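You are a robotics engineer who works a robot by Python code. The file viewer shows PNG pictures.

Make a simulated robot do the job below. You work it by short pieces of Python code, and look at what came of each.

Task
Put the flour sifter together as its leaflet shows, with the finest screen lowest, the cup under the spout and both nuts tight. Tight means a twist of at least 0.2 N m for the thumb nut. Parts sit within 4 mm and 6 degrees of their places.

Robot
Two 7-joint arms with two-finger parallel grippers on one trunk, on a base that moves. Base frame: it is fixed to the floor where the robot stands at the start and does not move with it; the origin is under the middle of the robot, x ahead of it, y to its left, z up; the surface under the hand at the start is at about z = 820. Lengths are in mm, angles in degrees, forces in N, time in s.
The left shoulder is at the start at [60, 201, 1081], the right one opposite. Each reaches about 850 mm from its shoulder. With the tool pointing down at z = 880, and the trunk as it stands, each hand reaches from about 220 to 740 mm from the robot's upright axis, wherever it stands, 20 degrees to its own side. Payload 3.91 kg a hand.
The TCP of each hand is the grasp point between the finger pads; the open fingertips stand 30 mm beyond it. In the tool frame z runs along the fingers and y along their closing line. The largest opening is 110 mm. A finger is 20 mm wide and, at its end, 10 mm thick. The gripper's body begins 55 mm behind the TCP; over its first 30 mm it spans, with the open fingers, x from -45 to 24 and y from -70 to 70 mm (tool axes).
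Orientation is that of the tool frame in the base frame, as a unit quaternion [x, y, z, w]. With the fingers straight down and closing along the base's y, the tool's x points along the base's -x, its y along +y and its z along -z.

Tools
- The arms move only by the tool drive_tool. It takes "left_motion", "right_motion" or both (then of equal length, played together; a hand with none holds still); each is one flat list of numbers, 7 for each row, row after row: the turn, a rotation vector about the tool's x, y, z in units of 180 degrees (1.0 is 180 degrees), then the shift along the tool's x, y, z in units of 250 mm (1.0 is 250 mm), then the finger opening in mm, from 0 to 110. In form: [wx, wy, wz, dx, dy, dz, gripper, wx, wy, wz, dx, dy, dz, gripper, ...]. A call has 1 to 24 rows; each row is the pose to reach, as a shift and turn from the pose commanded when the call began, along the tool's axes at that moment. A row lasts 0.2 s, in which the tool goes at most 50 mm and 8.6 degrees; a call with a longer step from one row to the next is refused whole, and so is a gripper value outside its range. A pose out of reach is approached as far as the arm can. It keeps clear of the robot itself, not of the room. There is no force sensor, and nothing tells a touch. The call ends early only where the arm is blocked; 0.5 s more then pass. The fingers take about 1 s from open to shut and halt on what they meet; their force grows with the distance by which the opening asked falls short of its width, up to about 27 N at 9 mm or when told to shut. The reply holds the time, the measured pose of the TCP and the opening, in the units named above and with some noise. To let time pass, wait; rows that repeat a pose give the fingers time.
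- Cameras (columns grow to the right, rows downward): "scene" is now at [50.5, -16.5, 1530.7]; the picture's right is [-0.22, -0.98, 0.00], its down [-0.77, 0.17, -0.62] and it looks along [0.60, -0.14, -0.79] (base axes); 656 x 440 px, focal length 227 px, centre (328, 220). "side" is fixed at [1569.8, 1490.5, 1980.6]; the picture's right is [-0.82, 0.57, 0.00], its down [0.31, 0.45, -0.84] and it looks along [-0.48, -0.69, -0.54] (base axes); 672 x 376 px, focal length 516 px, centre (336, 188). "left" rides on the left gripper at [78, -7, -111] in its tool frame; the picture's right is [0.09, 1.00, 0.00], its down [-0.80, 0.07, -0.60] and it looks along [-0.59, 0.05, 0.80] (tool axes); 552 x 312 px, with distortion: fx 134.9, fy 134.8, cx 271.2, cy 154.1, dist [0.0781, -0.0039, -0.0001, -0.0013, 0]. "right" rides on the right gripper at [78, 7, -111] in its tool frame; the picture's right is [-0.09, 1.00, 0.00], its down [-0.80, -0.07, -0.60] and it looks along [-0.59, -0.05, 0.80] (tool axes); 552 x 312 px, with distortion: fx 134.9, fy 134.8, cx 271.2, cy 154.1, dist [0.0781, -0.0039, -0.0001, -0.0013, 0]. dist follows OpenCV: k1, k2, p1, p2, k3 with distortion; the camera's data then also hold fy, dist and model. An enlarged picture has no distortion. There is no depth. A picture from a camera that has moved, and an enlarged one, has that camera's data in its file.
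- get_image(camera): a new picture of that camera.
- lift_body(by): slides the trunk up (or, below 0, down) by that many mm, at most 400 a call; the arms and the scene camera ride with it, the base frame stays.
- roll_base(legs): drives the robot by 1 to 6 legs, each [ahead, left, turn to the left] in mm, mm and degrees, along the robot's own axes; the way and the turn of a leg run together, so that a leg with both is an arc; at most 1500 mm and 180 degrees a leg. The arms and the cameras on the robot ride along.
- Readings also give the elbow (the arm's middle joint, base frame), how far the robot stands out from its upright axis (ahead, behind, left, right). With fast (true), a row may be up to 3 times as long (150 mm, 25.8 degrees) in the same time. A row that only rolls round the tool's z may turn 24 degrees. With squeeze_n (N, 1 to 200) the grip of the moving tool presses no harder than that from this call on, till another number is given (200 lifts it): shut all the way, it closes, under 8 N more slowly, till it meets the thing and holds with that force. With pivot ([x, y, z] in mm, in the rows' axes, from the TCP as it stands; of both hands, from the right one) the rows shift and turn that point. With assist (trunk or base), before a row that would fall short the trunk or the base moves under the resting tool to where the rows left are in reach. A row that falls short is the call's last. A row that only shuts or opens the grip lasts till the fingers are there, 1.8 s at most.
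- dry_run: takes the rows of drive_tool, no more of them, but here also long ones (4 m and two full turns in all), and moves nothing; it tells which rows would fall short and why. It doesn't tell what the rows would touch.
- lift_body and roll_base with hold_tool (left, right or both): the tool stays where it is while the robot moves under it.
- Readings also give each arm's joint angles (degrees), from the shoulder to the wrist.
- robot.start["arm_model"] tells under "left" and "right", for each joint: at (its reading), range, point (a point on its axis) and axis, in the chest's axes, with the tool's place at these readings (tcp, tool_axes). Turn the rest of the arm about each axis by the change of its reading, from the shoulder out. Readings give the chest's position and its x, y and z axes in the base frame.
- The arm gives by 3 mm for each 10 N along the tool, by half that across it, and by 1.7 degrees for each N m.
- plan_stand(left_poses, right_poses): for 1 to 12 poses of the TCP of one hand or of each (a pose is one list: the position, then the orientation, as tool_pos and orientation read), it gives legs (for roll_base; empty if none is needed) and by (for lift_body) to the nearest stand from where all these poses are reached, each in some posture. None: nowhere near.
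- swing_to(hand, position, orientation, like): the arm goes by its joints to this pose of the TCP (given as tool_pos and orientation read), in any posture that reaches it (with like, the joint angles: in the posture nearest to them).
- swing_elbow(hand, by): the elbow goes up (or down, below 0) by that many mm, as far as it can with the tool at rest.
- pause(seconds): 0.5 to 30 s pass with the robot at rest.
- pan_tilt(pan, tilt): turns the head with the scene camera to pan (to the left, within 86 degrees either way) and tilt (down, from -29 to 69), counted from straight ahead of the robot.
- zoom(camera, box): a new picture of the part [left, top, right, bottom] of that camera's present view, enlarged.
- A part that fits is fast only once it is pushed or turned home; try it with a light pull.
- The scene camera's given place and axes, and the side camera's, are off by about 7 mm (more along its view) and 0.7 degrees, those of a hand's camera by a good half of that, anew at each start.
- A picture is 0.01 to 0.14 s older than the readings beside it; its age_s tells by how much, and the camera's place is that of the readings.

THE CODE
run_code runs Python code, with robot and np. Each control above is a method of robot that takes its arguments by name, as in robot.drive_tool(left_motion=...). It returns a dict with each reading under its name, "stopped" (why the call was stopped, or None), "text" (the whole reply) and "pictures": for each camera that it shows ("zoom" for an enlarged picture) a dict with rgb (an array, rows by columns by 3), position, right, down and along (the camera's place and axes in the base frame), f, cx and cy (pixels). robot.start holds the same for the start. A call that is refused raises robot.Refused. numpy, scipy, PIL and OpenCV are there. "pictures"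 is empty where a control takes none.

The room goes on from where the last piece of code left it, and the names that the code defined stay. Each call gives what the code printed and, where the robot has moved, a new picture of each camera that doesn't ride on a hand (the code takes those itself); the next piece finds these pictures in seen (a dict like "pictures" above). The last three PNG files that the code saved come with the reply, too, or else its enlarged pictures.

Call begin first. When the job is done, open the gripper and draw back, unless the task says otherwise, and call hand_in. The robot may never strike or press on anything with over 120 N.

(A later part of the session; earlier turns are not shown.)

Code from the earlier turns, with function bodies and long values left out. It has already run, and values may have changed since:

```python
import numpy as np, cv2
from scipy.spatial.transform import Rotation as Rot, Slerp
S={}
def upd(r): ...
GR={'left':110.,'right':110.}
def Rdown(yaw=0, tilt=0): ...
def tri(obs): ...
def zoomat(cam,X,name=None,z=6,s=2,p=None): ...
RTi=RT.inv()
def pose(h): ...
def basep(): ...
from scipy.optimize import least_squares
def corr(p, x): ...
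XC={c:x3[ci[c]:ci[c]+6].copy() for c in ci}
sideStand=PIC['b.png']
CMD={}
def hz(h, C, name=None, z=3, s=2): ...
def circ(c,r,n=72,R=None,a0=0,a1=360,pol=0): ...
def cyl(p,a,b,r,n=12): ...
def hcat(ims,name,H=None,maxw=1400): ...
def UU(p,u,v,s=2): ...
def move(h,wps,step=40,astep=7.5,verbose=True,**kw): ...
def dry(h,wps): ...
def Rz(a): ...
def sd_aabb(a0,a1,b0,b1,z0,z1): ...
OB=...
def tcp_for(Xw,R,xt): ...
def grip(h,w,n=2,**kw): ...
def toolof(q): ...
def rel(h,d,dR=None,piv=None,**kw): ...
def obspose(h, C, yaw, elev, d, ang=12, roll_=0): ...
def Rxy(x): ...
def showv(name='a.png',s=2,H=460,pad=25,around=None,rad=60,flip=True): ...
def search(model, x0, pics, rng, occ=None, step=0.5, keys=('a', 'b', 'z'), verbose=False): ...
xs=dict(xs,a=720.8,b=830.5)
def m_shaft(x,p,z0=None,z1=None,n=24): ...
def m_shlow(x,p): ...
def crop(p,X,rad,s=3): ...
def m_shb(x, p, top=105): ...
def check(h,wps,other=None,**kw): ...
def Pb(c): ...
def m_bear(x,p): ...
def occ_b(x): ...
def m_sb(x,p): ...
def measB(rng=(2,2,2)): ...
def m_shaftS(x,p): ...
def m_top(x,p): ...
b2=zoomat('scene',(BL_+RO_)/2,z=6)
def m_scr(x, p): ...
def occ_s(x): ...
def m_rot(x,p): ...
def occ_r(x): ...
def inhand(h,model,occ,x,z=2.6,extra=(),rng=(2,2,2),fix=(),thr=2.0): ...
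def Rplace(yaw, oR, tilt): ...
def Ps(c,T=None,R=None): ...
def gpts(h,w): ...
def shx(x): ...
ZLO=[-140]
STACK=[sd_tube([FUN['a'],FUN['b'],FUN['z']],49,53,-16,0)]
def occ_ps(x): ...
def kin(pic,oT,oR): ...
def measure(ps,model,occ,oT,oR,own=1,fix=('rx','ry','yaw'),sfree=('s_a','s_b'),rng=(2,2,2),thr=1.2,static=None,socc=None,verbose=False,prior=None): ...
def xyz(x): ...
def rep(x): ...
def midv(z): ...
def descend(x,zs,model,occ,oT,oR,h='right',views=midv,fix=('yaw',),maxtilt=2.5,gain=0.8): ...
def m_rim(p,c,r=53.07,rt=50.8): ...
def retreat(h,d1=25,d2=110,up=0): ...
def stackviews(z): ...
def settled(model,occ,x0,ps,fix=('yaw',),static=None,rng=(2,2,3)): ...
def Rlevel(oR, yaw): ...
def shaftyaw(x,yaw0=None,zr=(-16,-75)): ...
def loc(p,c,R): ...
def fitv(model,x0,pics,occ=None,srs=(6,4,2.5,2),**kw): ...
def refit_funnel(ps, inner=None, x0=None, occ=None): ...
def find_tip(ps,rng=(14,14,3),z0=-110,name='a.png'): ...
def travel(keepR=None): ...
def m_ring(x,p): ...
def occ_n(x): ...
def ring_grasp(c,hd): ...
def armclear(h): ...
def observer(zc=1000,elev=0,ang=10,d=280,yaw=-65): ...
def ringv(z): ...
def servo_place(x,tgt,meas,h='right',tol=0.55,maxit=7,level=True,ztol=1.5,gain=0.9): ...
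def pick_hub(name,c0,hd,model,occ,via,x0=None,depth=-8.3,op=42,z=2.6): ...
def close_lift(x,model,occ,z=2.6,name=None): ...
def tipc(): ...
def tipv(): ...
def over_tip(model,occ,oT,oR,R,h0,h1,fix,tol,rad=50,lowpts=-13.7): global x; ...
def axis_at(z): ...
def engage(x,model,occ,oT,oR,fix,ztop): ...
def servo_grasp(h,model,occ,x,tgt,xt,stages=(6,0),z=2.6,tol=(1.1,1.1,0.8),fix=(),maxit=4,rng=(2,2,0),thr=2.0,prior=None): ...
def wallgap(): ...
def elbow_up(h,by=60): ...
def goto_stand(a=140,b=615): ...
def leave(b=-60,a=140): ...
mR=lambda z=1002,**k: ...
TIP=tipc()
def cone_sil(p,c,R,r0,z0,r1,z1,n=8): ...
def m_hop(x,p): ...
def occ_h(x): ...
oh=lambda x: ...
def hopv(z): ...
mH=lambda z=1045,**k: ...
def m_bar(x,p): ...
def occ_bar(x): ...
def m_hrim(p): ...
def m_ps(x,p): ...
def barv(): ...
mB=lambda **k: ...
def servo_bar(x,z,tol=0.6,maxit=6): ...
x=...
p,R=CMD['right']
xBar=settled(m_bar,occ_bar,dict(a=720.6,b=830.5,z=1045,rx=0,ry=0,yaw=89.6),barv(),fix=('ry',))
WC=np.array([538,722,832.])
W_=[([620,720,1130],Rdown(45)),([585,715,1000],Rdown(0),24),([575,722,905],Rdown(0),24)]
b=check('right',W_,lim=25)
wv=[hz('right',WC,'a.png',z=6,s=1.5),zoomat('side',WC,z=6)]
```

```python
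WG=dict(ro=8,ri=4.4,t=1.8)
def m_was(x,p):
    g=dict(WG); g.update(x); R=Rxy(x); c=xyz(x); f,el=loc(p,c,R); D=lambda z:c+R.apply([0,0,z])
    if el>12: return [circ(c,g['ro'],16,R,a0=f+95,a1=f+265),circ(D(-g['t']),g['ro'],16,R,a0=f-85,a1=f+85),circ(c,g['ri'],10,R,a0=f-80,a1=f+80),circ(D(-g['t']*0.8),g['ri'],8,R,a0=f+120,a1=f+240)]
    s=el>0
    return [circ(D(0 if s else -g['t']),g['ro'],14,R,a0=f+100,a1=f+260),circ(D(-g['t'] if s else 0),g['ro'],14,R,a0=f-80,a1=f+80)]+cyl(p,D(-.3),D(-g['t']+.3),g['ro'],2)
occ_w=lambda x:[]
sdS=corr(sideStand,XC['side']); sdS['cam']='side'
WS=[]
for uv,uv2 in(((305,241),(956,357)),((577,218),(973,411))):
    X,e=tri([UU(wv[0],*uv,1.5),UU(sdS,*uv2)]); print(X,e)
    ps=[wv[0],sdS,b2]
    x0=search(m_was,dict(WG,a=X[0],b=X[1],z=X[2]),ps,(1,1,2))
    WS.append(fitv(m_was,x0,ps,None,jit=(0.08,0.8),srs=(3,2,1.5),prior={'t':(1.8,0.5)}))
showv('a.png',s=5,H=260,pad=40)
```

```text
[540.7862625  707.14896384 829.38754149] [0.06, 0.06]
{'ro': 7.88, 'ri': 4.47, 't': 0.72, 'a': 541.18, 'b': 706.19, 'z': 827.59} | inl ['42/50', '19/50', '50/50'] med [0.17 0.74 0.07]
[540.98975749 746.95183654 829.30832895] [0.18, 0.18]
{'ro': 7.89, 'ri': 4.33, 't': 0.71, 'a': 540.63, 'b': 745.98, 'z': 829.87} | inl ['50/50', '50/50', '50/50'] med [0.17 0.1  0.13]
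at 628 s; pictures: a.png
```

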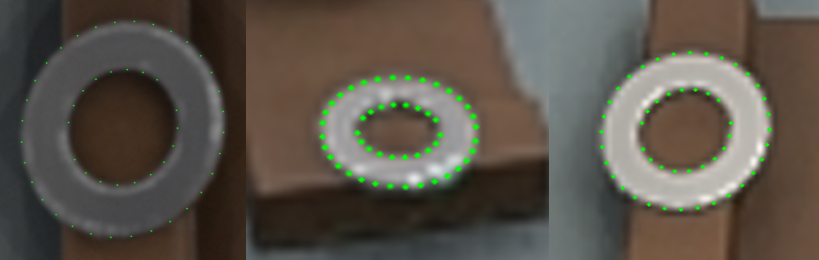

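```python
WG.update(ro=7.9,ri=4.35,t=0.9)
def pick_small(h,model,occ,x,hd,depth,op,name,z=6,sq=None,tilt=0,xt=(0,0,30),via=(),hover=14,zprior=0.7,ign=()):
    Ra=Rdown(hd,tilt); Pa=tcp_for(xyz(x)+[0,0,hover],Ra,xt)
    W_=list(via)+[(Pa+[0,0,25],Ra,op),(Pa,Ra,op)]
    b=check(h,W_+[(Pa+[0,0,depth-hover],Ra,op)],ign=(name,'table')+tuple(ign),lim=20); t=dry(h,W_)
    if min([v[0] for v in b.values()]+[99])<8 or 'every row' not in t: print(t); raise SystemExit('not clear')
    move(h,W_); upd(robot.pause(seconds=0.5)); armclear(h)
    f=hz(h,xyz(x),z=z); z0=x['z']
    x=fitv(model,search(model,x,[f],(6,6,0),occ,step=0.5),[f],occ,srs=(5,3,2),prior={'z':(z0,zprior)})
    return servo_grasp(h,model,occ,x,np.array([0,0,depth]),list(xt),stages=(-depth+3,0),z=z,tol=(1.0,0.8,0.8),rng=(3,3,0),prior={'z':(z0,zprior)})
x,f=pick_small('right',m_was,occ_w,dict(a=540.8,b=706.3,z=829.7),0,-3.3,25,'wash')
showv('b.png',s=2,H=260,pad=120)
grip('right',0,6,squeeze_n=12); rel('right',[0,0,20]); upd(robot.pause(seconds=0.5))
xn,waT,waR=inhand('right',m_was,occ_w,dict(x,z=x['z']+20,rx=0,ry=0),z=6,rng=(3,3,3)); print(waT); showv('a.png',s=2,H=260,pad=120)
```

```text
clear
right p=[541.9 709.  874.2] z=[-0.002 -0.002 -1.   ] y=[ 0.002  1.    -0.002] w=24.2 j=[-56.  65. -12. 108.  -6.  23.  56.]
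arm clear funnel 110 elbow [ 472.  606. 1369.]
{'a': 539.85, 'b': 705.81, 'z': 829.19} | inl ['47/50'] med [0.23]
6.3 [ -1.38  -2.34 -11.41] {'a': 539.9, 'b': 705.8, 'z': 829.2}
0 [-0.02  1.46 -6.18] {'a': 540.7, 'b': 705.3, 'z': 829.5}
0 [-0.04  0.49 -0.48] {'a': 539.8, 'b': 706.0, 'z': 829.0}
right width 15.5 dev [-0.8 -0.5 -0.7]
right p=[539.7 705.  874.2] z=[ 0.    -0.002 -1.   ] y=[ 0.004  1.    -0.002] w=15.5 j=[-56.  64. -12. 109.  -6.  22.  55.]
{'a': 537.37, 'b': 706.55, 'z': 851.6, 'rx': -2.93, 'ry': 0.82} | inl ['27/50'] med [0.59]
[ 2.27620713  0.215109   23.45047361]
at 634 s; pictures: scene, side, b.png, a.png
```

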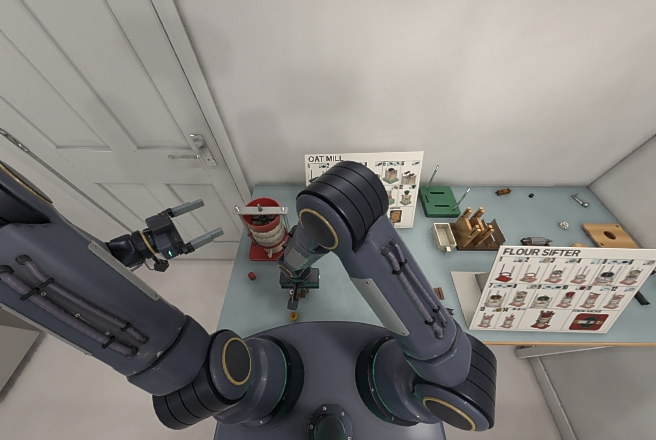

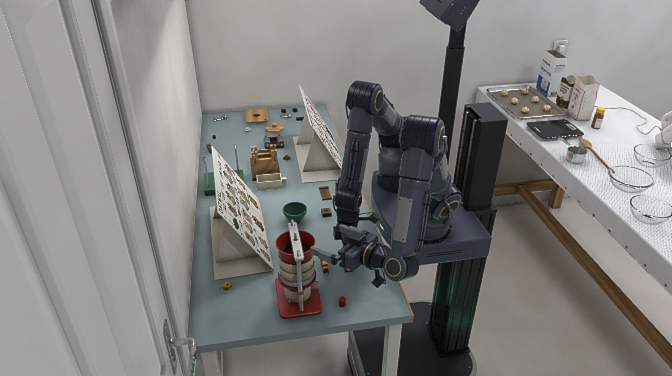

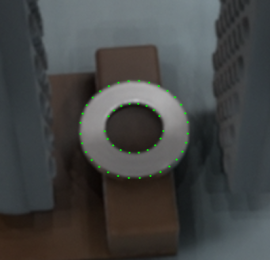

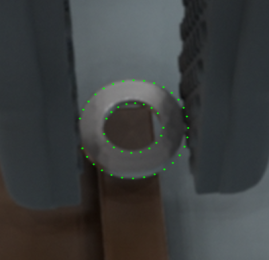

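```python
def post(sg): return np.array([xs['a'],xs['b'],0])+Rz(xs['yaw']).apply([0,sg*69.9,0])+[0,0,xs['zt']]
PR,PL=post(-1),post(1)
f=hz('right',xyz(xn),z=6); tp,tR=toolof(f); c=tp+tR.apply([0,0.2,26.3])
xn=fitv(m_was,dict(a=c[0],b=c[1],z=c[2],rx=0,ry=0),[f],None,srs=(5,3,2),prior={'z':(c[2],0.3),'rx':(0,1),'ry':(0,2)})
waT=tR.inv().apply(xyz(xn)-tp); waR=tR.inv(); print(waT)
Rp=Rdown(-45)
W_=[([560,705,1130],Rdown(-20)),(Ps(PR+[0,0,40],waT),Rp),(Ps(PR+[0,0,12],waT),Rp)]
Po,Ro=obspose('left',PR+[0,0,4],-47,0,275,ang=4); print(Po)
b=check('right',W_,lim=25,other=(Po,Ro)); print(dry('right',W_))
b2_=check('left',[(Po,Ro,110)],lim=25,other=W_[-1]); print(dry('left',[(Po,Ro)]))
```

```text
{'a': 539.35, 'b': 706.49, 'z': 848.68, 'rx': -0.06, 'ry': 1.87} | inl ['17/50'] med [0.9]
[ 0.2990189   0.16399334 26.37378519]
[ 617.1101054   881.53615092 1137.96194072]
{('finger', 'wash'): (24.6, [541.0, 706.0, 888.0]), ('finger', 'postR'): (8.3, [720.0, 760.0, 1102.0])}
every row is in reach
clear
every row is in reach
at 634 s; pictures: scene, side, 1519_zoom.png
```

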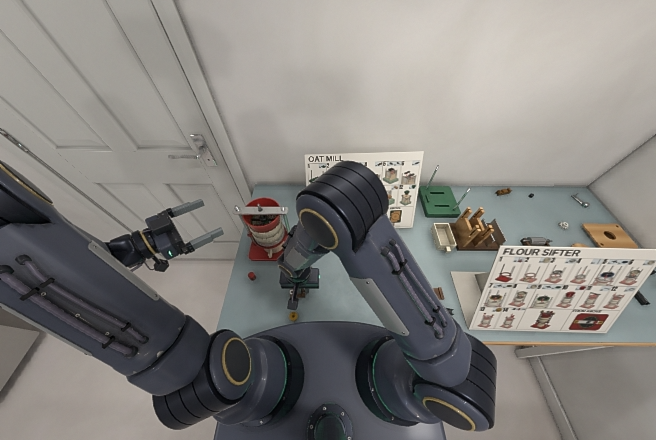

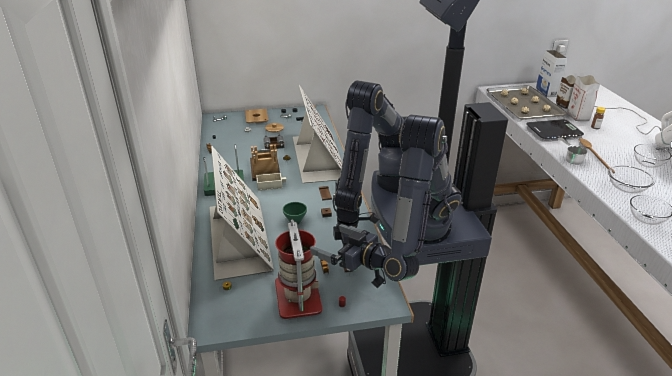

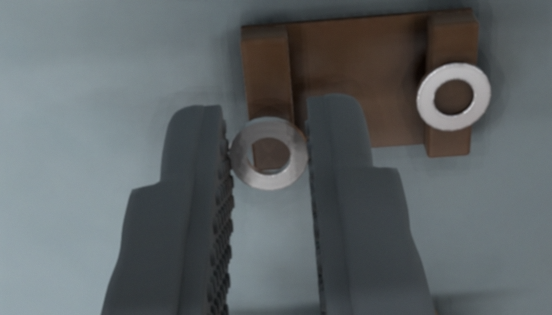

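```python
print(basep(), pose('right'), pose('left'), GR)
print(WG, waT, waR, PR, PL, xs, TIP)
print(OB.keys())
```

```text
[ 2.41687133e+02  6.18727476e+02 -1.00000000e-01] (array([539.78461028, 704.91601237, 874.3       ]), Rotation.from_matrix(array([[-9.99993744e-01,  3.51364385e-03,  4.07396864e-04],
                            [ 3.51283942e-03,  9.99991912e-01, -1.95874694e-03],
                            [-4.14275908e-04, -1.95730356e-03, -9.99997999e-01]]))) (array([ 628.47045615,  949.70823191, 1119.3       ]), Rotation.from_matrix(array([[-9.29486306e-02,  7.67188533e-01,  6.34651327e-01],
                            [ 1.10177105e-01,  6.41421342e-01, -7.59236240e-01],
                            [-9.89556243e-01, -6.45923135e-04, -1.44145847e-01]]))) {'left': 110, 'right': 0}
{'ro': 7.9, 'ri': 4.35, 't': 0.9} [ 0.2990189   0.16399334 26.37378519] Rotation.from_matrix(array([[-9.99998139e-01,  1.88064738e-03, -4.31418516e-04],
                            [ 1.88180451e-03,  9.99994591e-01, -2.69761776e-03],
                            [ 4.26342915e-04, -2.69842458e-03, -9.99996268e-01]])) [ 720.31200991  760.60170341 1063.89491338] [ 721.28799009  900.39829659 1063.89491338] {'a': 720.8, 'b': 830.5, 'yaw': -0.4, 'zr': 910.7801638662572, 'ri': 48.6716692688146, 'ro': 57.7224952961172, 'd': 69.7809376793542, 'zs': 1036.6532367298182, 'zt': 1063.8949133832339, 'rp': 5.816635888092579, 'rt': 3.837957575528832, 'rt2': 3.0436361346945864, 'zb': 834} [ 720.56467306  830.6570842  1072.        ]
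dict_keys(['table', 'wall', 'rwall', 'leafS', 'leafO', 'postL', 'postR', 'plate', 'sring', 'block', 'ghop', 'knob', 'bear', 'wash', 'nut1', 'drawer', 'rack', 'gbase', 'platform', 'cup', 'handle', 'funnel', 'shaft', 'plates', 'rollers', 'brass', 'grod1', 'grod2', 'gear', 'wplate', 'lid', 'cap', 'chan', 'wknob', 'bn1', 'bn2', 'crank', 'crank2', 'nut2', 'bar'])
at 634 s; pictures: none, as the robot has not moved
```

```python
Rp=Rdown(-45)
Po,Ro=obspose('left',PR+[0,0,4],-47,0,275,ang=4)
print(check('left',[(Po,Ro,110)],lim=20))
move('left',[(Po,Ro,110)])
W_=[([560,705,1130],Rdown(-20)),(Ps(PR+[0,0,40],waT),Rp),(Ps(PR+[0,0,14],waT),Rp)]
b=check('right',W_,lim=10); print(dry('right',W_))
if not b:
    move('right',W_); upd(robot.pause(seconds=0.5)); armclear('right')
    ps=[hz('left',PR+[0,0,6],z=6),hz('right',PR+[0,0,10],z=5),zoomat('side',PR,z=6)]
    hcat([crop(ps[0],PR+[0,0,6],35),crop(ps[1],PR+[0,0,10],30),crop(ps[2],PR,60)],'a.png',460)
    print(S['right_width'])
```

```text
clear
{}
left p=[ 616.   880.  1134.5] z=[ 0.683 -0.726 -0.074] y=[0.729 0.685 0.002] w=110.1 j=[  14.   16.  -38.  131.   81.   86. -160.]
clear
every row is in reach
right p=[ 718.4  761.2 1104. ] z=[ 0.002  0.002 -1.   ] y=[0.707 0.708 0.003] w=15.5 j=[-53.  59. -23.  61.   4.  75.  82.]
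arm clear postR 190 elbow [ 476.  577. 1388.]
15.5
at 638 s; pictures: scene, side, a.png
```

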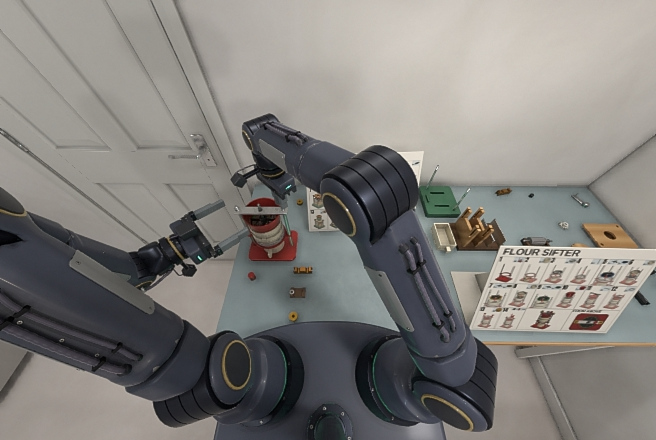

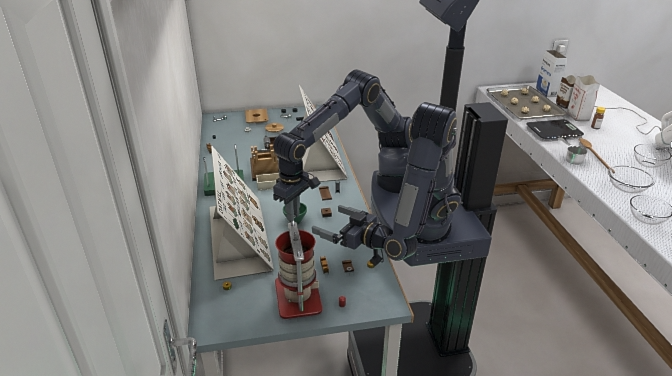

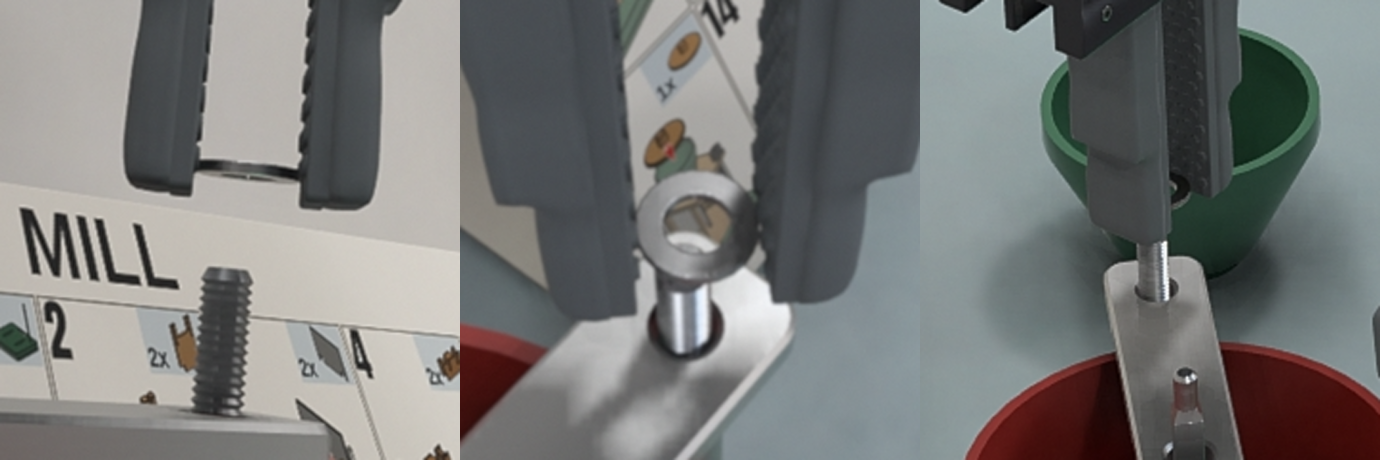

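```python
def m_post(x,p,sg=-1):
    c=np.array([x.get('p_a',post(sg)[0]),x.get('p_b',post(sg)[1]),x.get('p_z',post(sg)[2])]); f,el=loc(p,c,Rot.identity())
    L=cyl(p,c-[0,0,2],c-[0,0,15],3.84,10)
    L+=[circ(c,3.04,12) if el>15 else circ(c,3.04,8,a0=f-60,a1=f+60)]
    return L
x0=kin(ps[1],waT,waR); print(x0)
st_=lambda x,p:m_top(x,p)+m_shaft(shx(x),p,z0=-22,n=10)+m_hrim(p)
x=measure(ps[:2],m_was,occ_w,waT,waR,fix=('yaw',),rng=(3,3,3),verbose=True,static=st_)
print(xyz(x)-PR, x['kin']-xyz(x))
showv('a.png',s=3,around=PR+[0,0,6],rad=24)
```

```text
{'a': np.float64(718.444187036389), 'b': np.float64(760.8969982377312), 'z': np.float64(1077.6087179173612), 'rx': np.float64(0.131857413503758), 'ry': np.float64(-0.30504143293014063), 'yaw': np.float64(-44.842608892796896)}
{'a': 717.72, 'b': 760.65, 'z': 1077.33, 'rx': 1.8, 'ry': 0.73, 'yaw': np.float64(-44.87), 's_a': 720.02, 's_b': 830.72} | inl ['64/192', '51/260'] med [0.16 0.41]
[-2.59123352  0.05089861 13.4333789 ] [-0.33052963  0.23097376  0.41552341]
at 638 s; pictures: a.png
```

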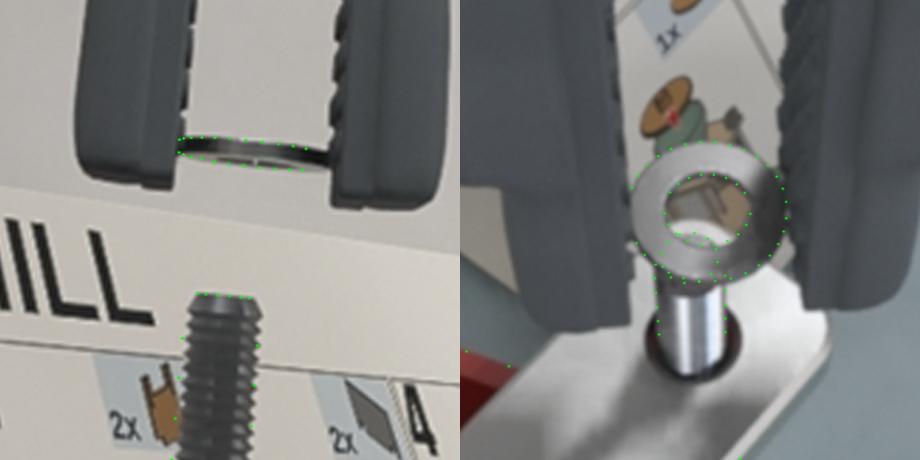

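```python
def wmeas(P_=PR,ho='right',ob='left',T=None,R=None):
    global ps
    T=waT if T is None else T; R=waR if R is None else R
    ps=[hz(ob,P_+[0,0,0],z=5),hz(ho,P_+[0,0,2],z=4)]
    return measure(ps,m_was,occ_w,T,R,fix=('yaw',),rng=(1.6,1.6,1.6),static=st_)
x=servo_place(x,PR+[0,0,3.5],wmeas,tol=0.5,level=False,ztol=1.2)
showv('a.png',s=3,around=PR+[0,0,0],rad=24)
```

```text
[ 0.62 -0.42  0.01] rot [  1.13   0.66 -44.84] kin-fit [-0.6  0.3  1. ]
[ 0.45 -0.07  0.09] rot [  0.91   0.51 -44.82] kin-fit [-0.6  0.2  0.9]
at 639 s; pictures: scene, side, a.png
```

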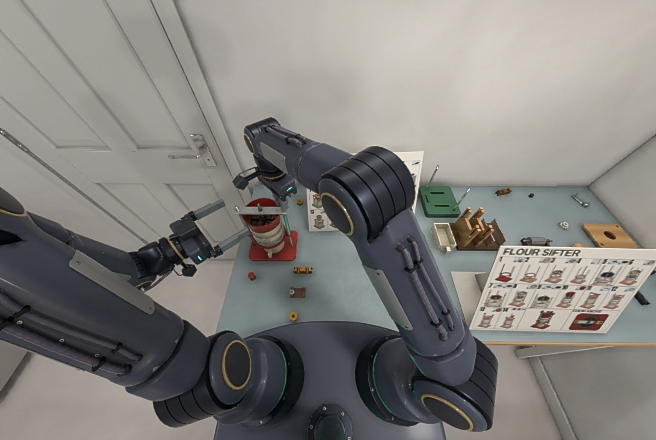

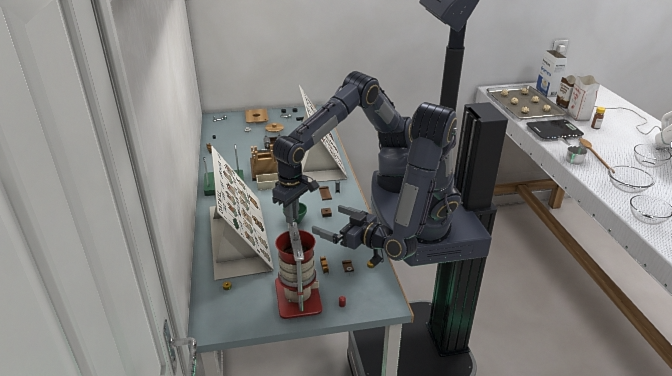

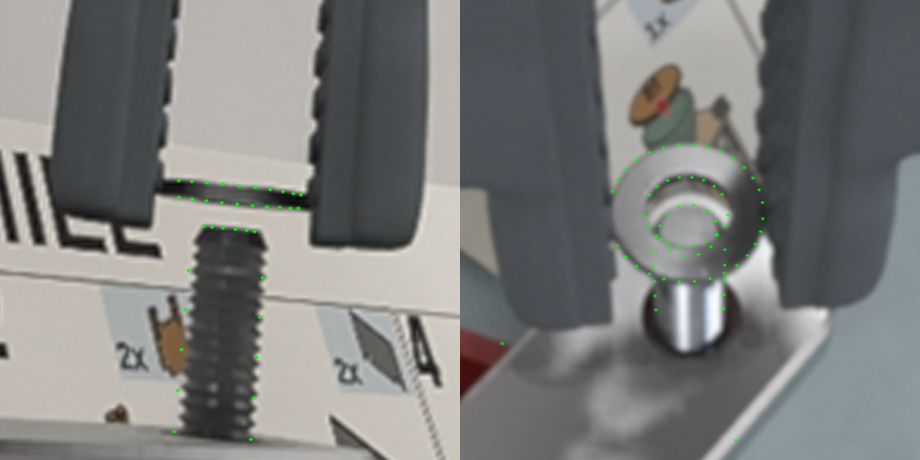

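```python
rel('right',[-0.3,0.05,-7],verbose=False); x=wmeas()
print(np.round(xyz(x)-PR,2),np.round([x['rx'],x['ry']],1),np.round(x['kin']-xyz(x),1),S['right_width'],pose('right')[0]-CMD['right'][0])
showv('a.png',s=3,around=PR+[0,0,-4],rad=24)
```

```text
[ 2.91 -1.94 -3.46] [0.7 0.1] [-0.3  0.6  1.4] 15.5 [-1.25145429 -0.49069581 -0.02122723]
at 640 s; pictures: scene, side, a.png
```

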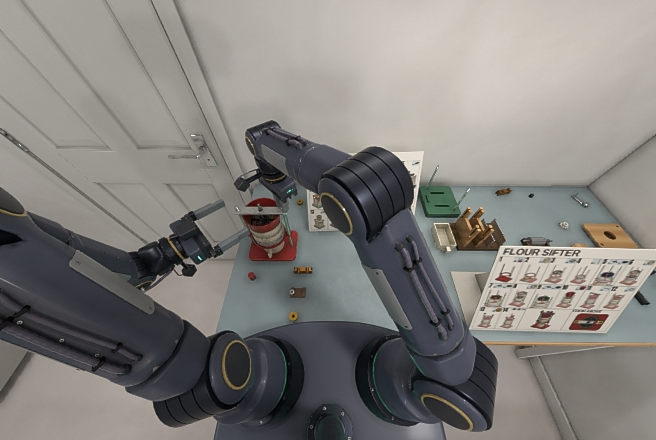

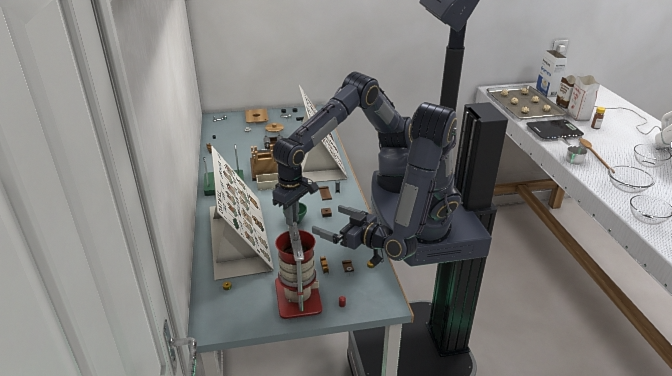

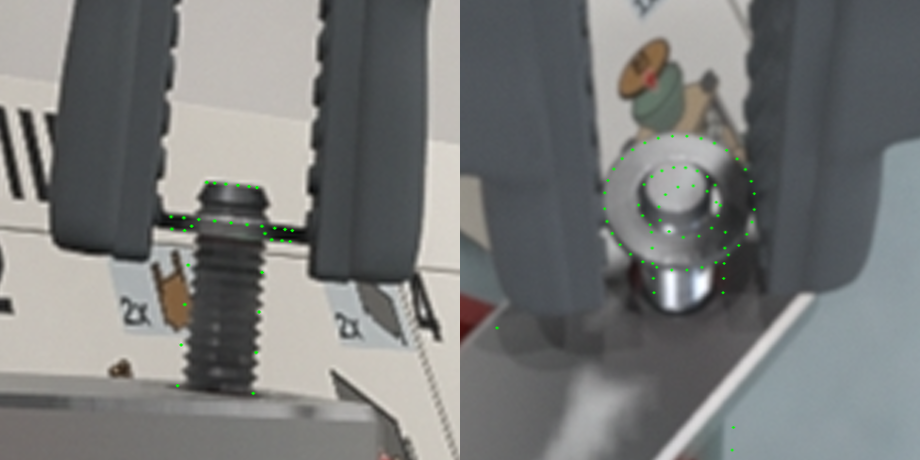

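```python
rel('right',[0,0,-9],verbose=True)
p1=hz('left',PR+[0,0,-8],z=6)
grip('right',28,4,squeeze_n=200)
p2=hz('left',PR+[0,0,-8],z=6)
rel('right',[0,0,30],verbose=True)
p3=hz('right',PR+[0,0,-15],z=5)
hcat([crop(p1,PR-[0,0,8],26),crop(p2,PR-[0,0,8],26),crop(p3,PR-[0,0,14],26)],'a.png',460)
```

```text
right p=[ 721.4  758.5 1077.7] z=[ 0.003  0.006 -1.   ] y=[0.706 0.708 0.006] w=15.5 j=[-52.  60. -23.  63.   5.  72.  81.]
right width 28.2 dev [-1.   0.  -1.2]
right p=[ 721.   760.4 1109.9] z=[ 0.003  0.004 -1.   ] y=[0.706 0.708 0.004] w=28.2 j=[-53.  59. -23.  59.   4.  76.  82.]
at 643 s; pictures: scene, side, a.png
```

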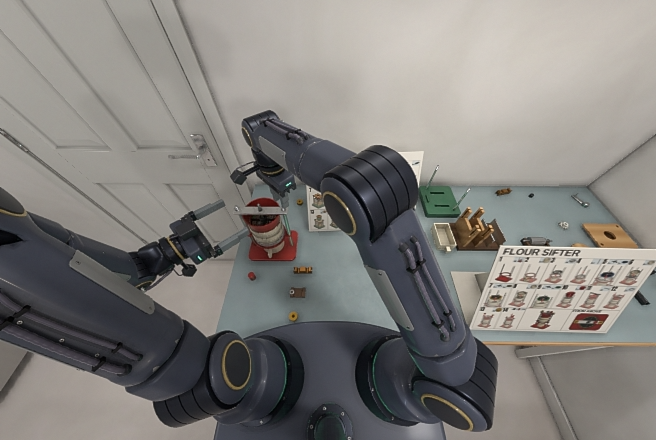

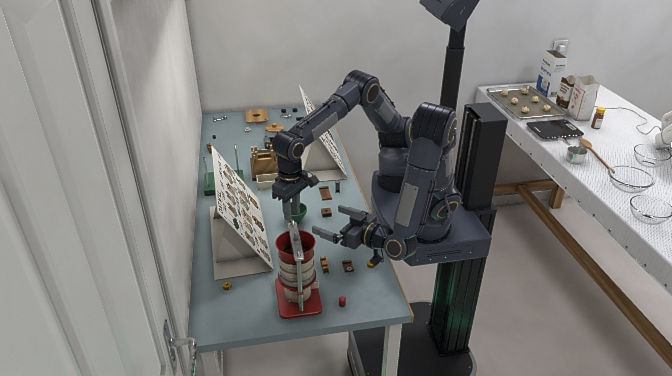

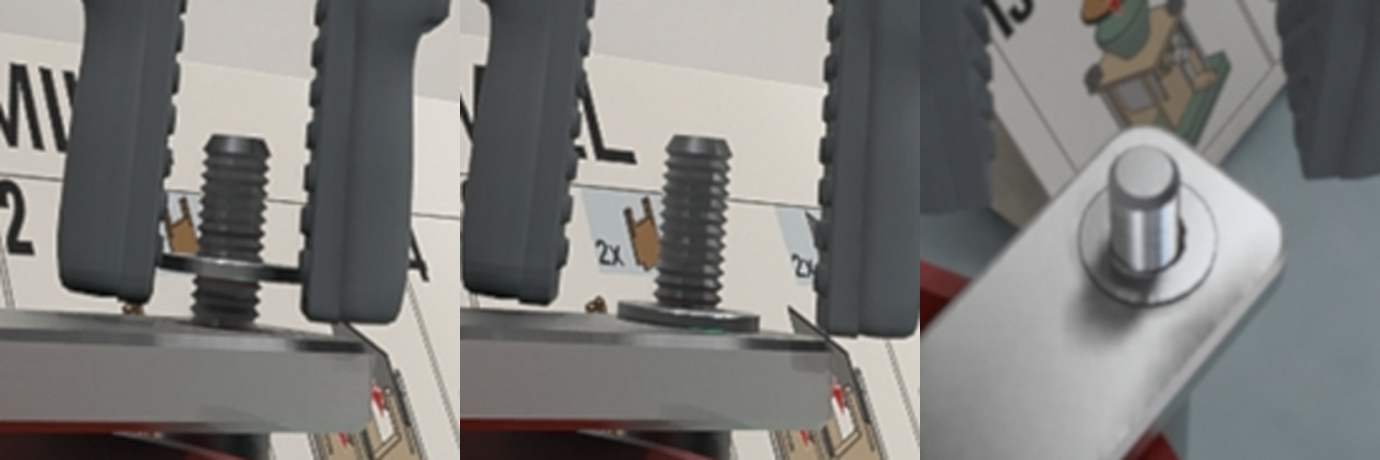

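```python
WR=[(CMD['right'][0]+[0,0,40],Rp,110),([640,620,1160],Rdown(-10,15),110),([600,540,1130],Rdown(20,45),110)]
b=check('right',WR,lim=15); print(dry('right',WR))
if not b: move('right',WR)
x2=dict(a=540.6,b=746.0,z=829.8)
WL=[(CMD['left'][0]+[-50,30,30],Rdown(-35,60),110),([540,830,1060],Rdown(-15,25),25),([540.6,746,940],Rdown(0),25)]
print(check('left',WL,lim=20)); print(dry('left',WL))
```

```text
clear
every row is in reach
right p=[ 597.8  539.2 1130.9] z=[ 0.666  0.244 -0.705] y=[-0.341  0.94   0.004] w=110.1 j=[-71.  -1. -35. 141. -82.  24.  80.]
clear
{}
every row is in reach
at 646 s; pictures: scene, side
```

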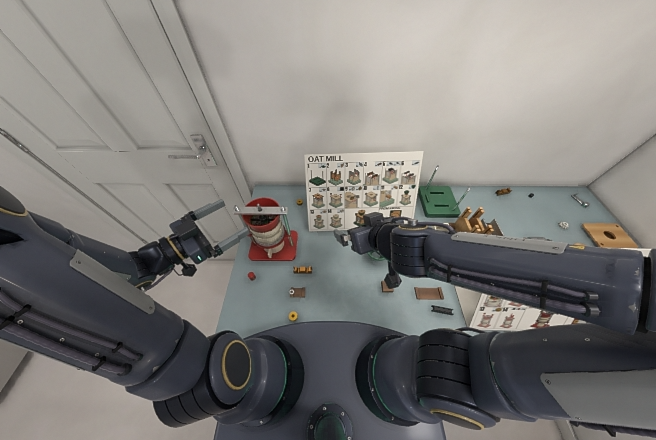

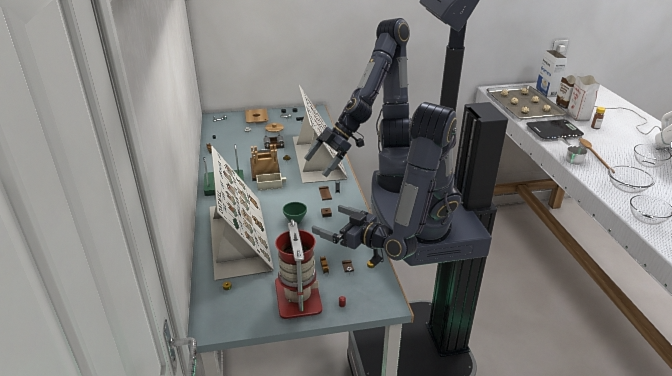

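```python
move('left',WL); armclear('left')
x,f=pick_small('left',m_was,occ_w,x2,0,-3.3,25,'wash',z=6,zprior=0.4)
showv('a.png',s=3,around=xyz(x),rad=26)
zoomat('side',xyz(x)+[0,0,10],'b.png',z=6)
```

```text
left p=[537.7 745.6 940.8] z=[-0.002  0.008 -1.   ] y=[-0.007  1.     0.008] w=24.4 j=[123. -46. 133. 135.  37.  21. -16.]
arm clear funnel 125 elbow [ 433.  710. 1435.]
clear
left p=[538.  748.9 872.5] z=[ 0.001  0.006 -1.   ] y=[-0.005  1.     0.006] w=24.4 j=[130. -62. 138. 134.  84.  18. -61.]
arm clear funnel 93 elbow [ 489.  661. 1376.]
{'a': 537.44, 'b': 745.51, 'z': 829.49} | inl ['36/50'] med [0.34]
6.3 [ 1.01 -2.72 -9.49] {'a': 537.4, 'b': 745.5, 'z': 829.5}
0 [ 0.75 -1.55 -7.48] {'a': 538.7, 'b': 745.2, 'z': 829.8}
0 [ 1.11  1.18 -0.02] {'a': 538.6, 'b': 745.2, 'z': 829.8}
0 [-1.55  0.53  1.25] {'a': 538.7, 'b': 743.9, 'z': 829.6}
0 [ 0.74 -0.15 -0.43] {'a': 539.7, 'b': 745.0, 'z': 829.8}
at 654 s; pictures: scene, side, a.png, b.png
```

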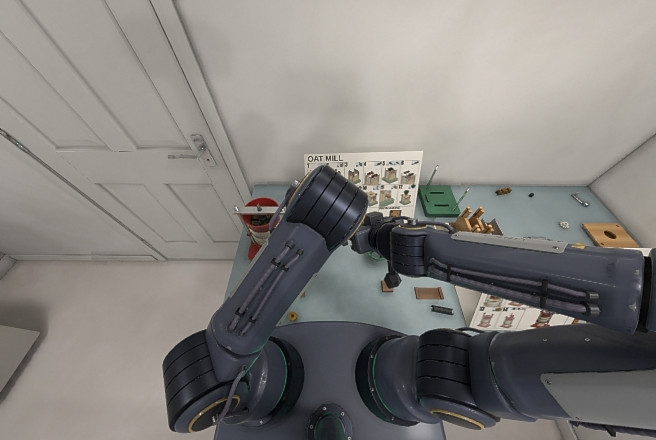

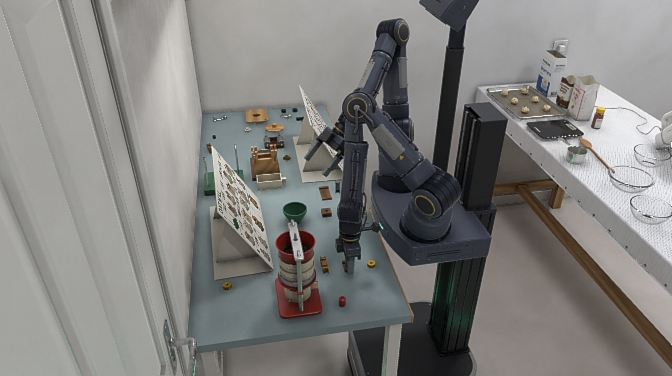

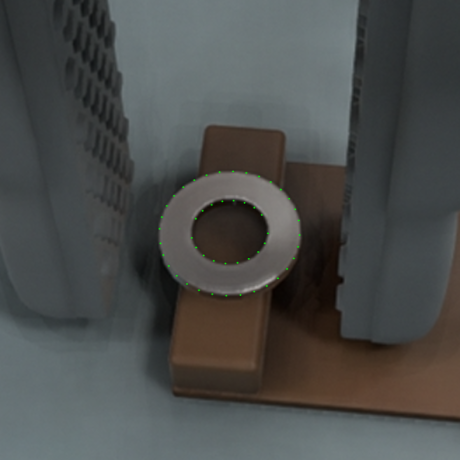

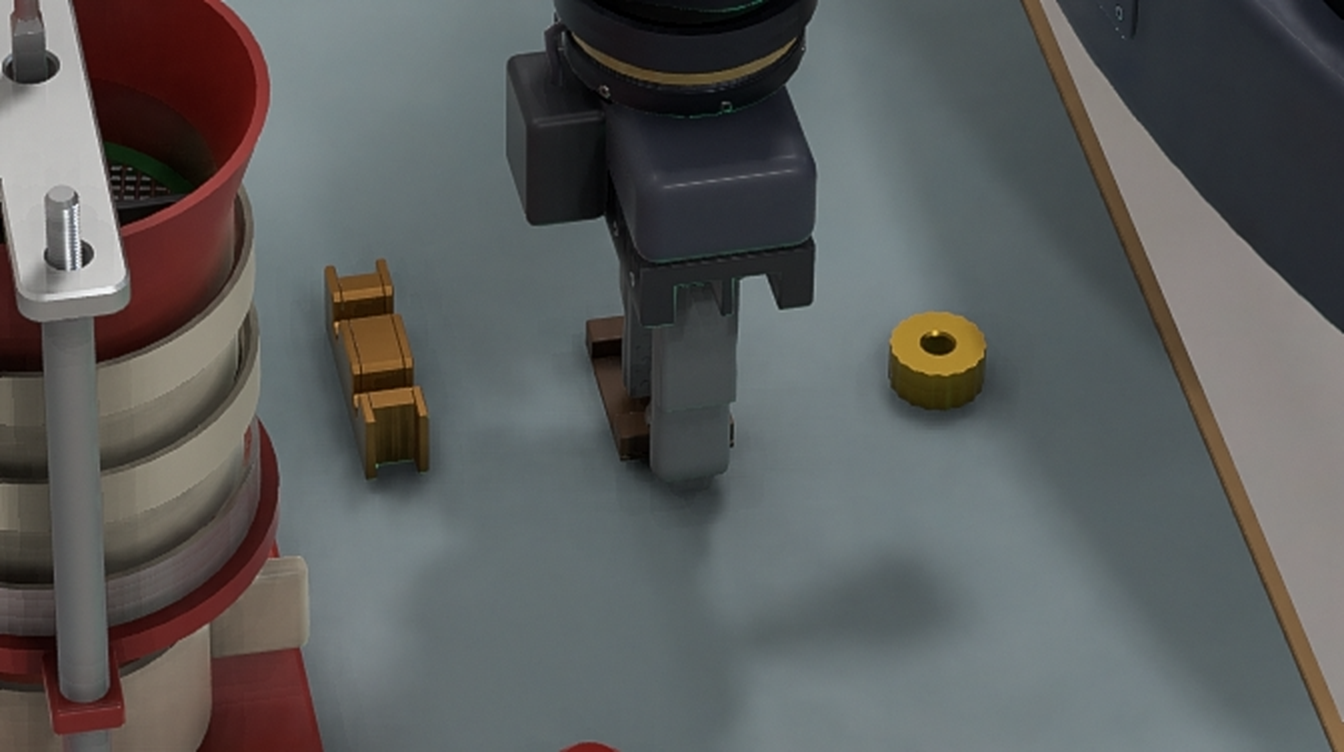

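```python
tp,tR=toolof(f); wT2=tR.inv().apply(xyz(x)-tp); wT2[1]=0; print(wT2)
grip('left',0,4,squeeze_n=12); rel('left',[0,0,20]); upd(robot.pause(seconds=0.5))
tp,tR=pose('left'); c=tp+tR.apply(wT2); wR2=tR.inv()
f=hz('left',c,z=6)
xx=fitv(m_was,search(m_was,dict(a=c[0],b=c[1],z=c[2]),[f],(2,2,0)),[f],occ_w,srs=(3,2,1.5),prior={'z':(c[2],0.3)})
tp,tR=toolof(f); wT2=tR.inv().apply(xyz(xx)-tp); print(wT2)
showv('a.png',s=3,around=xyz(xx),rad=26)
```

```text
[-0.73603039  0.         27.13036796]
left width 15.2 dev [-2.9  0.8 -0.7]
left p=[540.8 745.8 877.3] z=[-0.004  0.007 -1.   ] y=[-0.007  1.     0.007] w=15.2 j=[122. -68. 129. 133.  86.  28. -60.]
{'a': 542.53, 'b': 746.66, 'z': 849.61} | inl ['17/50'] med [0.47]
[-4.41551471 -0.40271314 26.43766485]
at 657 s; pictures: scene, side, a.png
```

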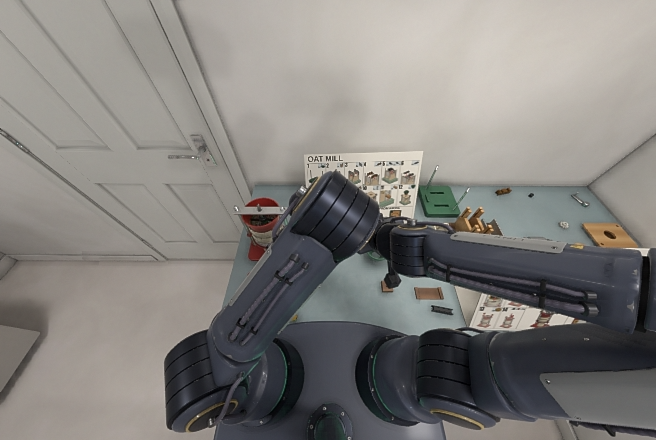

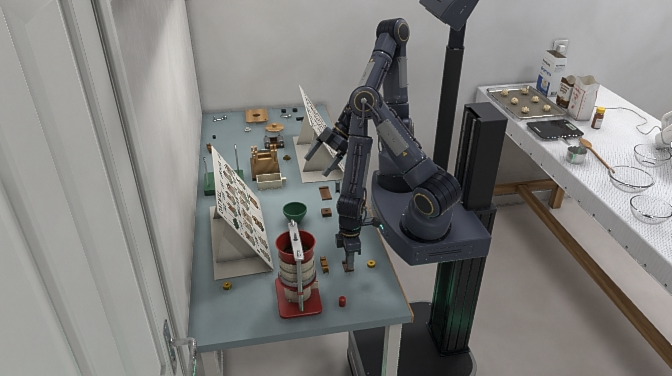

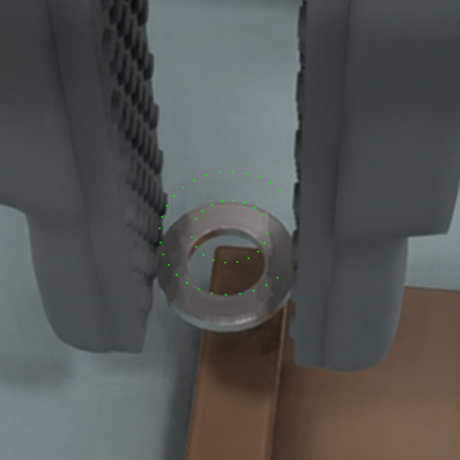

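```python
wT2=np.array([-0.7,0,27.0]); RpL=Rdown(45)
WL=[([560,780,1130],Rdown(15)),(Ps(PL+[0,0,45],wT2,RpL),RpL),(Ps(PL+[0,0,14],wT2,RpL),RpL)]
b=check('left',WL,lim=10); t=dry('left',WL); print(t)
if not b and 'every row' in t:
    move('left',WL); armclear('left')
    Po,Ro=obspose('right',PL+[0,0,4],47,0,275,ang=4); print(Po)
    WR=[(Po+[-40,-70,30],Rdown(40,65)),(Po,Ro)]
    print(check('right',WR,lim=20),dry('right',WR))
    print(RTi.apply(S['left_elbow']),RTi.apply(S['right_elbow']))
```

```text
clear
left hand would fall short: row 2, 3 (row 2: joint 1 at its end (1 is at the shoulder); short by 16.0 mm and 2.0 degrees; another posture of the arm reaches the last pose; with assist the robot looks for a place from which the rows are in reach)
at 657 s; pictures: scene, side
```

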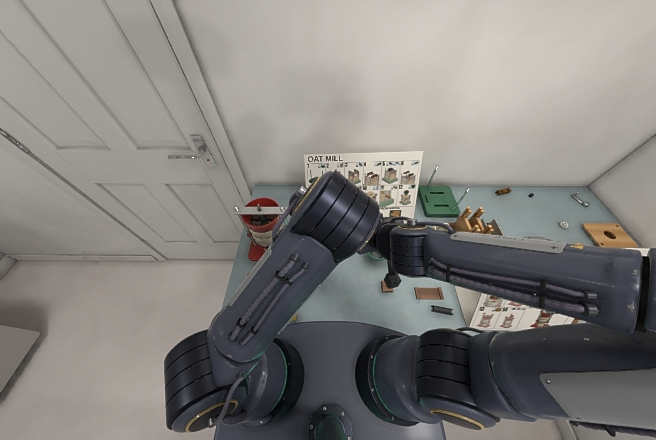

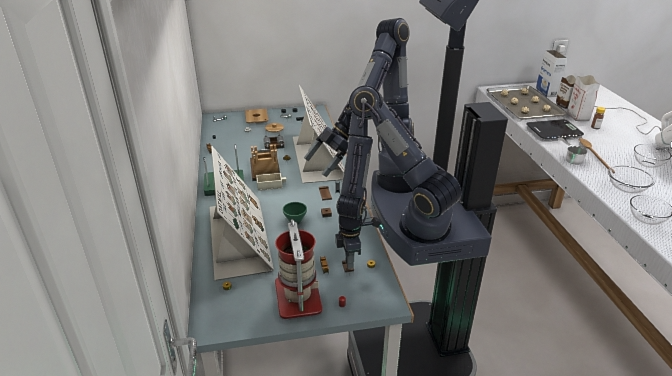

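```python
AM=robot.start['arm_model']
def chest():
    return RTi.apply(np.array(S['chest position'],float)), RTi*Rot.from_matrix(np.array(S['chest axes']).T)
def fk(h,q,ch=None,pts=False):
    m=AM[h]; cp,cR=ch or chest(); R=Rot.identity(); t=np.zeros(3); P=[]
    for i in range(7):
        pt_=R.apply(m['point'][i])+t; ax=R.apply(m['axis'][i]); P.append(pt_)
        Ri=Rot.from_rotvec(ax/np.linalg.norm(ax)*np.radians(q[i]-m['at'][i])); R=Ri*R; t=Ri.apply(t-pt_)+pt_
    p=R.apply(m['tcp'])+t; Rt=R*Rot.from_matrix(np.array(m['tool_axes']).T)
    if pts: return cR.apply(np.array(P+[p]))+cp
    return cR.apply(p)+cp,cR*Rt
def ik(h,p,R,q0,ch=None,w=0.02):
    rg=np.array(AM[h]['range']); q0=np.clip(np.array(q0,float),rg[:,0]+1,rg[:,1]-1)
    def r(q):
        a,b=fk(h,q,ch); return np.r_[a-p,np.degrees((R.inv()*b).as_rotvec())*3,(q-q0)*w]
    s=least_squares(r,q0,bounds=(rg[:,0],rg[:,1])); return s.x,np.linalg.norm(s.fun[:6])
for h in('left','right'):
    a,b=fk(h,S[h+'_joint angles']); print(a-pose(h)[0],np.degrees((b.inv()*pose(h)[1]).magnitude()))
Pt=Ps(PL+[0,0,14],wT2,RpL)
for q0 in([53,59,23,61,-4,75,-30],[70,30,10,90,0,75,0],[30,30,0,90,0,75,0],[122,-68,129,133,86,28,-60],[0,60,-20,90,0,60,0]):
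    q,e=ik('left',Pt,RpL,q0); print(np.round(q),round(e,1),np.round(fk('left',q,pts=True)[3]))
print(np.round(fk('left',S['left_joint angles'],pts=True)))
```

```text
[-2.20744176 -0.46318443 -0.36063721] 0.054105580980844135
[-1.14512789  0.09648965 -0.73456809] 0.14155682180147977
[ 15.  24.  17.  90. -29.  69.  57.] 0.0 [ 435.  958. 1422.]
[ 17.  25.  19.  90. -30.  69.  57.] 0.0 [ 435.  962. 1420.]
[  1.  24.  -3.  90. -21.  66.  50.] 0.0 [ 436.  926. 1435.]
[129. -55.  90.  96.  40.  69.   4.] 18.7 [ 473.  685. 1402.]
[-21.  27. -33.  90.  -6.  64.  39.] 0.0 [ 442.  871. 1447.]
[[ 300.  764.  994.]
 [ 300.  819. 1145.]
 [ 350.  757. 1208.]
 [ 466.  613. 1355.]
 [ 490.  655. 1268.]
 [ 539.  744. 1081.]
 [ 539.  744. 1011.]
 [ 539.  745.  876.]]
at 657 s; pictures: none, as the robot has not moved
```

```python
WL=[([540,760,1050],Rdown(0)),([540,800,1190],Rdown(10,10))]
b=check('left',WL,lim=20); t=dry('left',WL); print(t)
if not b and 'every row' in t:
    move('left',WL); armclear('left')
    Pn,Rn=np.array([600,890,1190.]),Rdown(35,5)
    q,e=ik('left',Pn,Rn,[15,10,17,110,-29,69,57]); print(np.round(q),e)
    q0=np.array(S['left_joint angles'])
    for t in np.linspace(0,1,9):
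        qq=q0+(q-q0)*t; a,b=fk('left',qq); print(np.round(a),np.round(b.apply([0,0,1]),2),np.round(fk('left',qq,pts=True)[3]))
```

```text
clear
left hand would fall short: row 2 (row 2: the arm would meet the robot's body; short by 114.0 mm and 11.0 degrees; another posture of the arm reaches the last pose; with assist the robot looks for a place from which the rows are in reach)
at 657 s; pictures: scene, side
```

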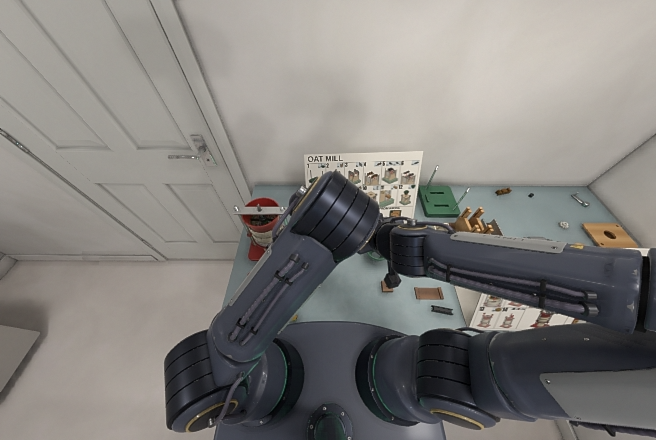

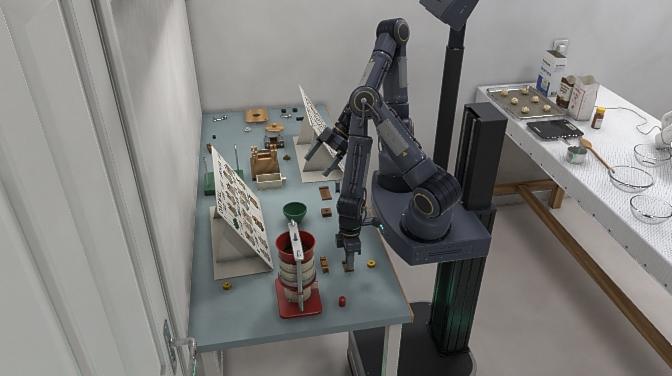

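```python
tail=[([600,900,1170],Rdown(20,20)),(Ps(PL+[0,0,45],wT2,RpL),RpL),(Ps(PL+[0,0,0],wT2,RpL),RpL)]
for nm,W in dict(
 rev=[([540.6,746,940],Rdown(0)),([540,830,1060],Rdown(-15,25)),([566,910,1164],Rdown(-35,60))],
 rev2=[([540.6,746,940],Rdown(0)),([540,830,1060],Rdown(-15,25)),([560,910,1120],Rdown(-15,35))],
 left=[([540.6,746,940],Rdown(0)),([520,900,960],Rdown(0,0)),([520,980,1050],Rdown(0,0)),([560,980,1170],Rdown(10,10))],
 left2=[([540.6,746,940],Rdown(0)),([500,850,980],Rdown(-10,10)),([480,950,1050],Rdown(-10,15)),([560,980,1170],Rdown(10,10))]).items():
    print(nm,dry('left',W+tail))
```

```text
rev left hand would fall short: row 5, 6 (row 5: joint 1 at its end (1 is at the shoulder); short by 9.0 mm and 3.0 degrees; another posture of the arm reaches the last pose; with assist the robot looks for a place from which the rows are in reach)
rev2 left hand would fall short: row 5, 6 (row 5: joint 1 at its end (1 is at the shoulder); short by 11.0 mm and 3.0 degrees; another posture of the arm reaches the last pose; with assist the robot looks for a place from which the rows are in reach)
left left hand would fall short: row 2, 3, 6, 7 (row 2: joint 1 at its end (1 is at the shoulder); short by 11.0 mm and 0.0 degrees; another posture of the arm reaches the last pose; with assist the robot looks for a place from which the rows are in reach)
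left2 left hand would fall short: row 6, 7 (row 6: joint 1 at its end (1 is at the shoulder); short by 10.0 mm and 3.0 degrees; another posture of the arm reaches the last pose; with assist the robot looks for a place from which the rows are in reach)
at 657 s; pictures: scene, side
```

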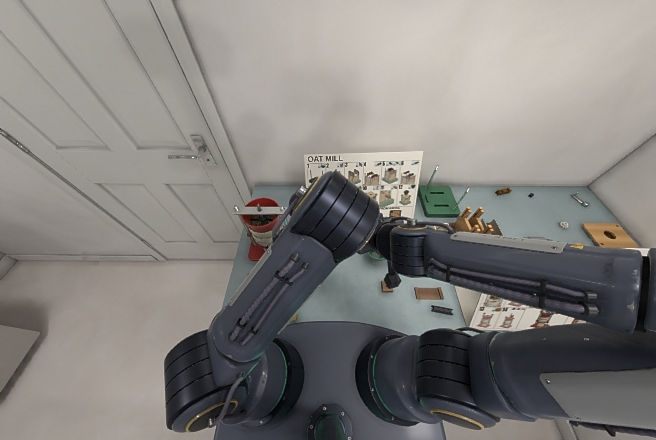

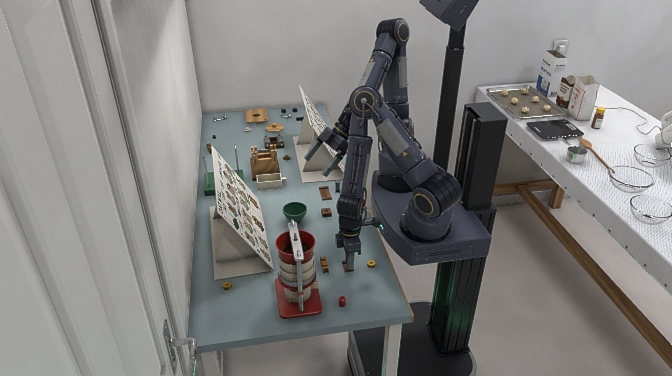

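```python
WL=[([540.6,746,940],Rdown(0)),([540,830,1060],Rdown(-15,25)),([560,910,1120],Rdown(-15,35)),([590,920,1200],Rdown(10,25))]
b=check('left',WL,lim=20); t=dry('left',WL); print(t)
if not b and 'every row' in t:
    move('left',WL); armclear('left')
    Pn,Rn=np.array([610,920,1200.]),Rdown(20,20)
    q,e=ik('left',Pn,Rn,[15,5,17,110,-29,69,57]); print(np.round(q),e)
    q0=np.array(S['left_joint angles'])
    for t in np.linspace(0,1,9):
        qq=q0+(q-q0)*t; a,b=fk('left',qq); print(np.round(a),np.round(b.apply([0,0,1]),2),np.round(fk('left',qq,pts=True)[3]))
```

```text
clear
every row is in reach
left p=[ 587.8  919.1 1200.6] z=[ 0.412  0.076 -0.908] y=[-0.177  0.984  0.002] w=15.2 j=[ 93. -48.  48. 120.  41.  62. -49.]
arm clear table 278 elbow [ 316.  659. 1442.]
[ 11. -10.  12. 114. -28.  59.  29.] 0.00874814890140539
[ 586.  918. 1201.] [ 0.41  0.08 -0.91] [ 315.  659. 1441.]
[ 573.  914. 1215.] [ 0.42  0.05 -0.91] [ 272.  685. 1453.]
[ 563.  914. 1224.] [ 0.41  0.02 -0.91] [ 238.  719. 1461.]
[ 557.  918. 1227.] [ 0.4   0.   -0.92] [ 213.  757. 1465.]
[ 557.  922. 1226.] [ 0.37 -0.   -0.93] [ 199.  797. 1466.]
[ 562.  926. 1221.] [ 0.35  0.   -0.94] [ 196.  836. 1466.]
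[ 573.  928. 1214.] [ 0.33  0.03 -0.94] [ 203.  871. 1464.]
[ 589.  927. 1206.] [ 0.32  0.06 -0.95] [ 218.  901. 1462.]
[ 610.  920. 1200.] [ 0.32  0.12 -0.94] [ 241.  922. 1461.]
at 660 s; pictures: scene, side
```

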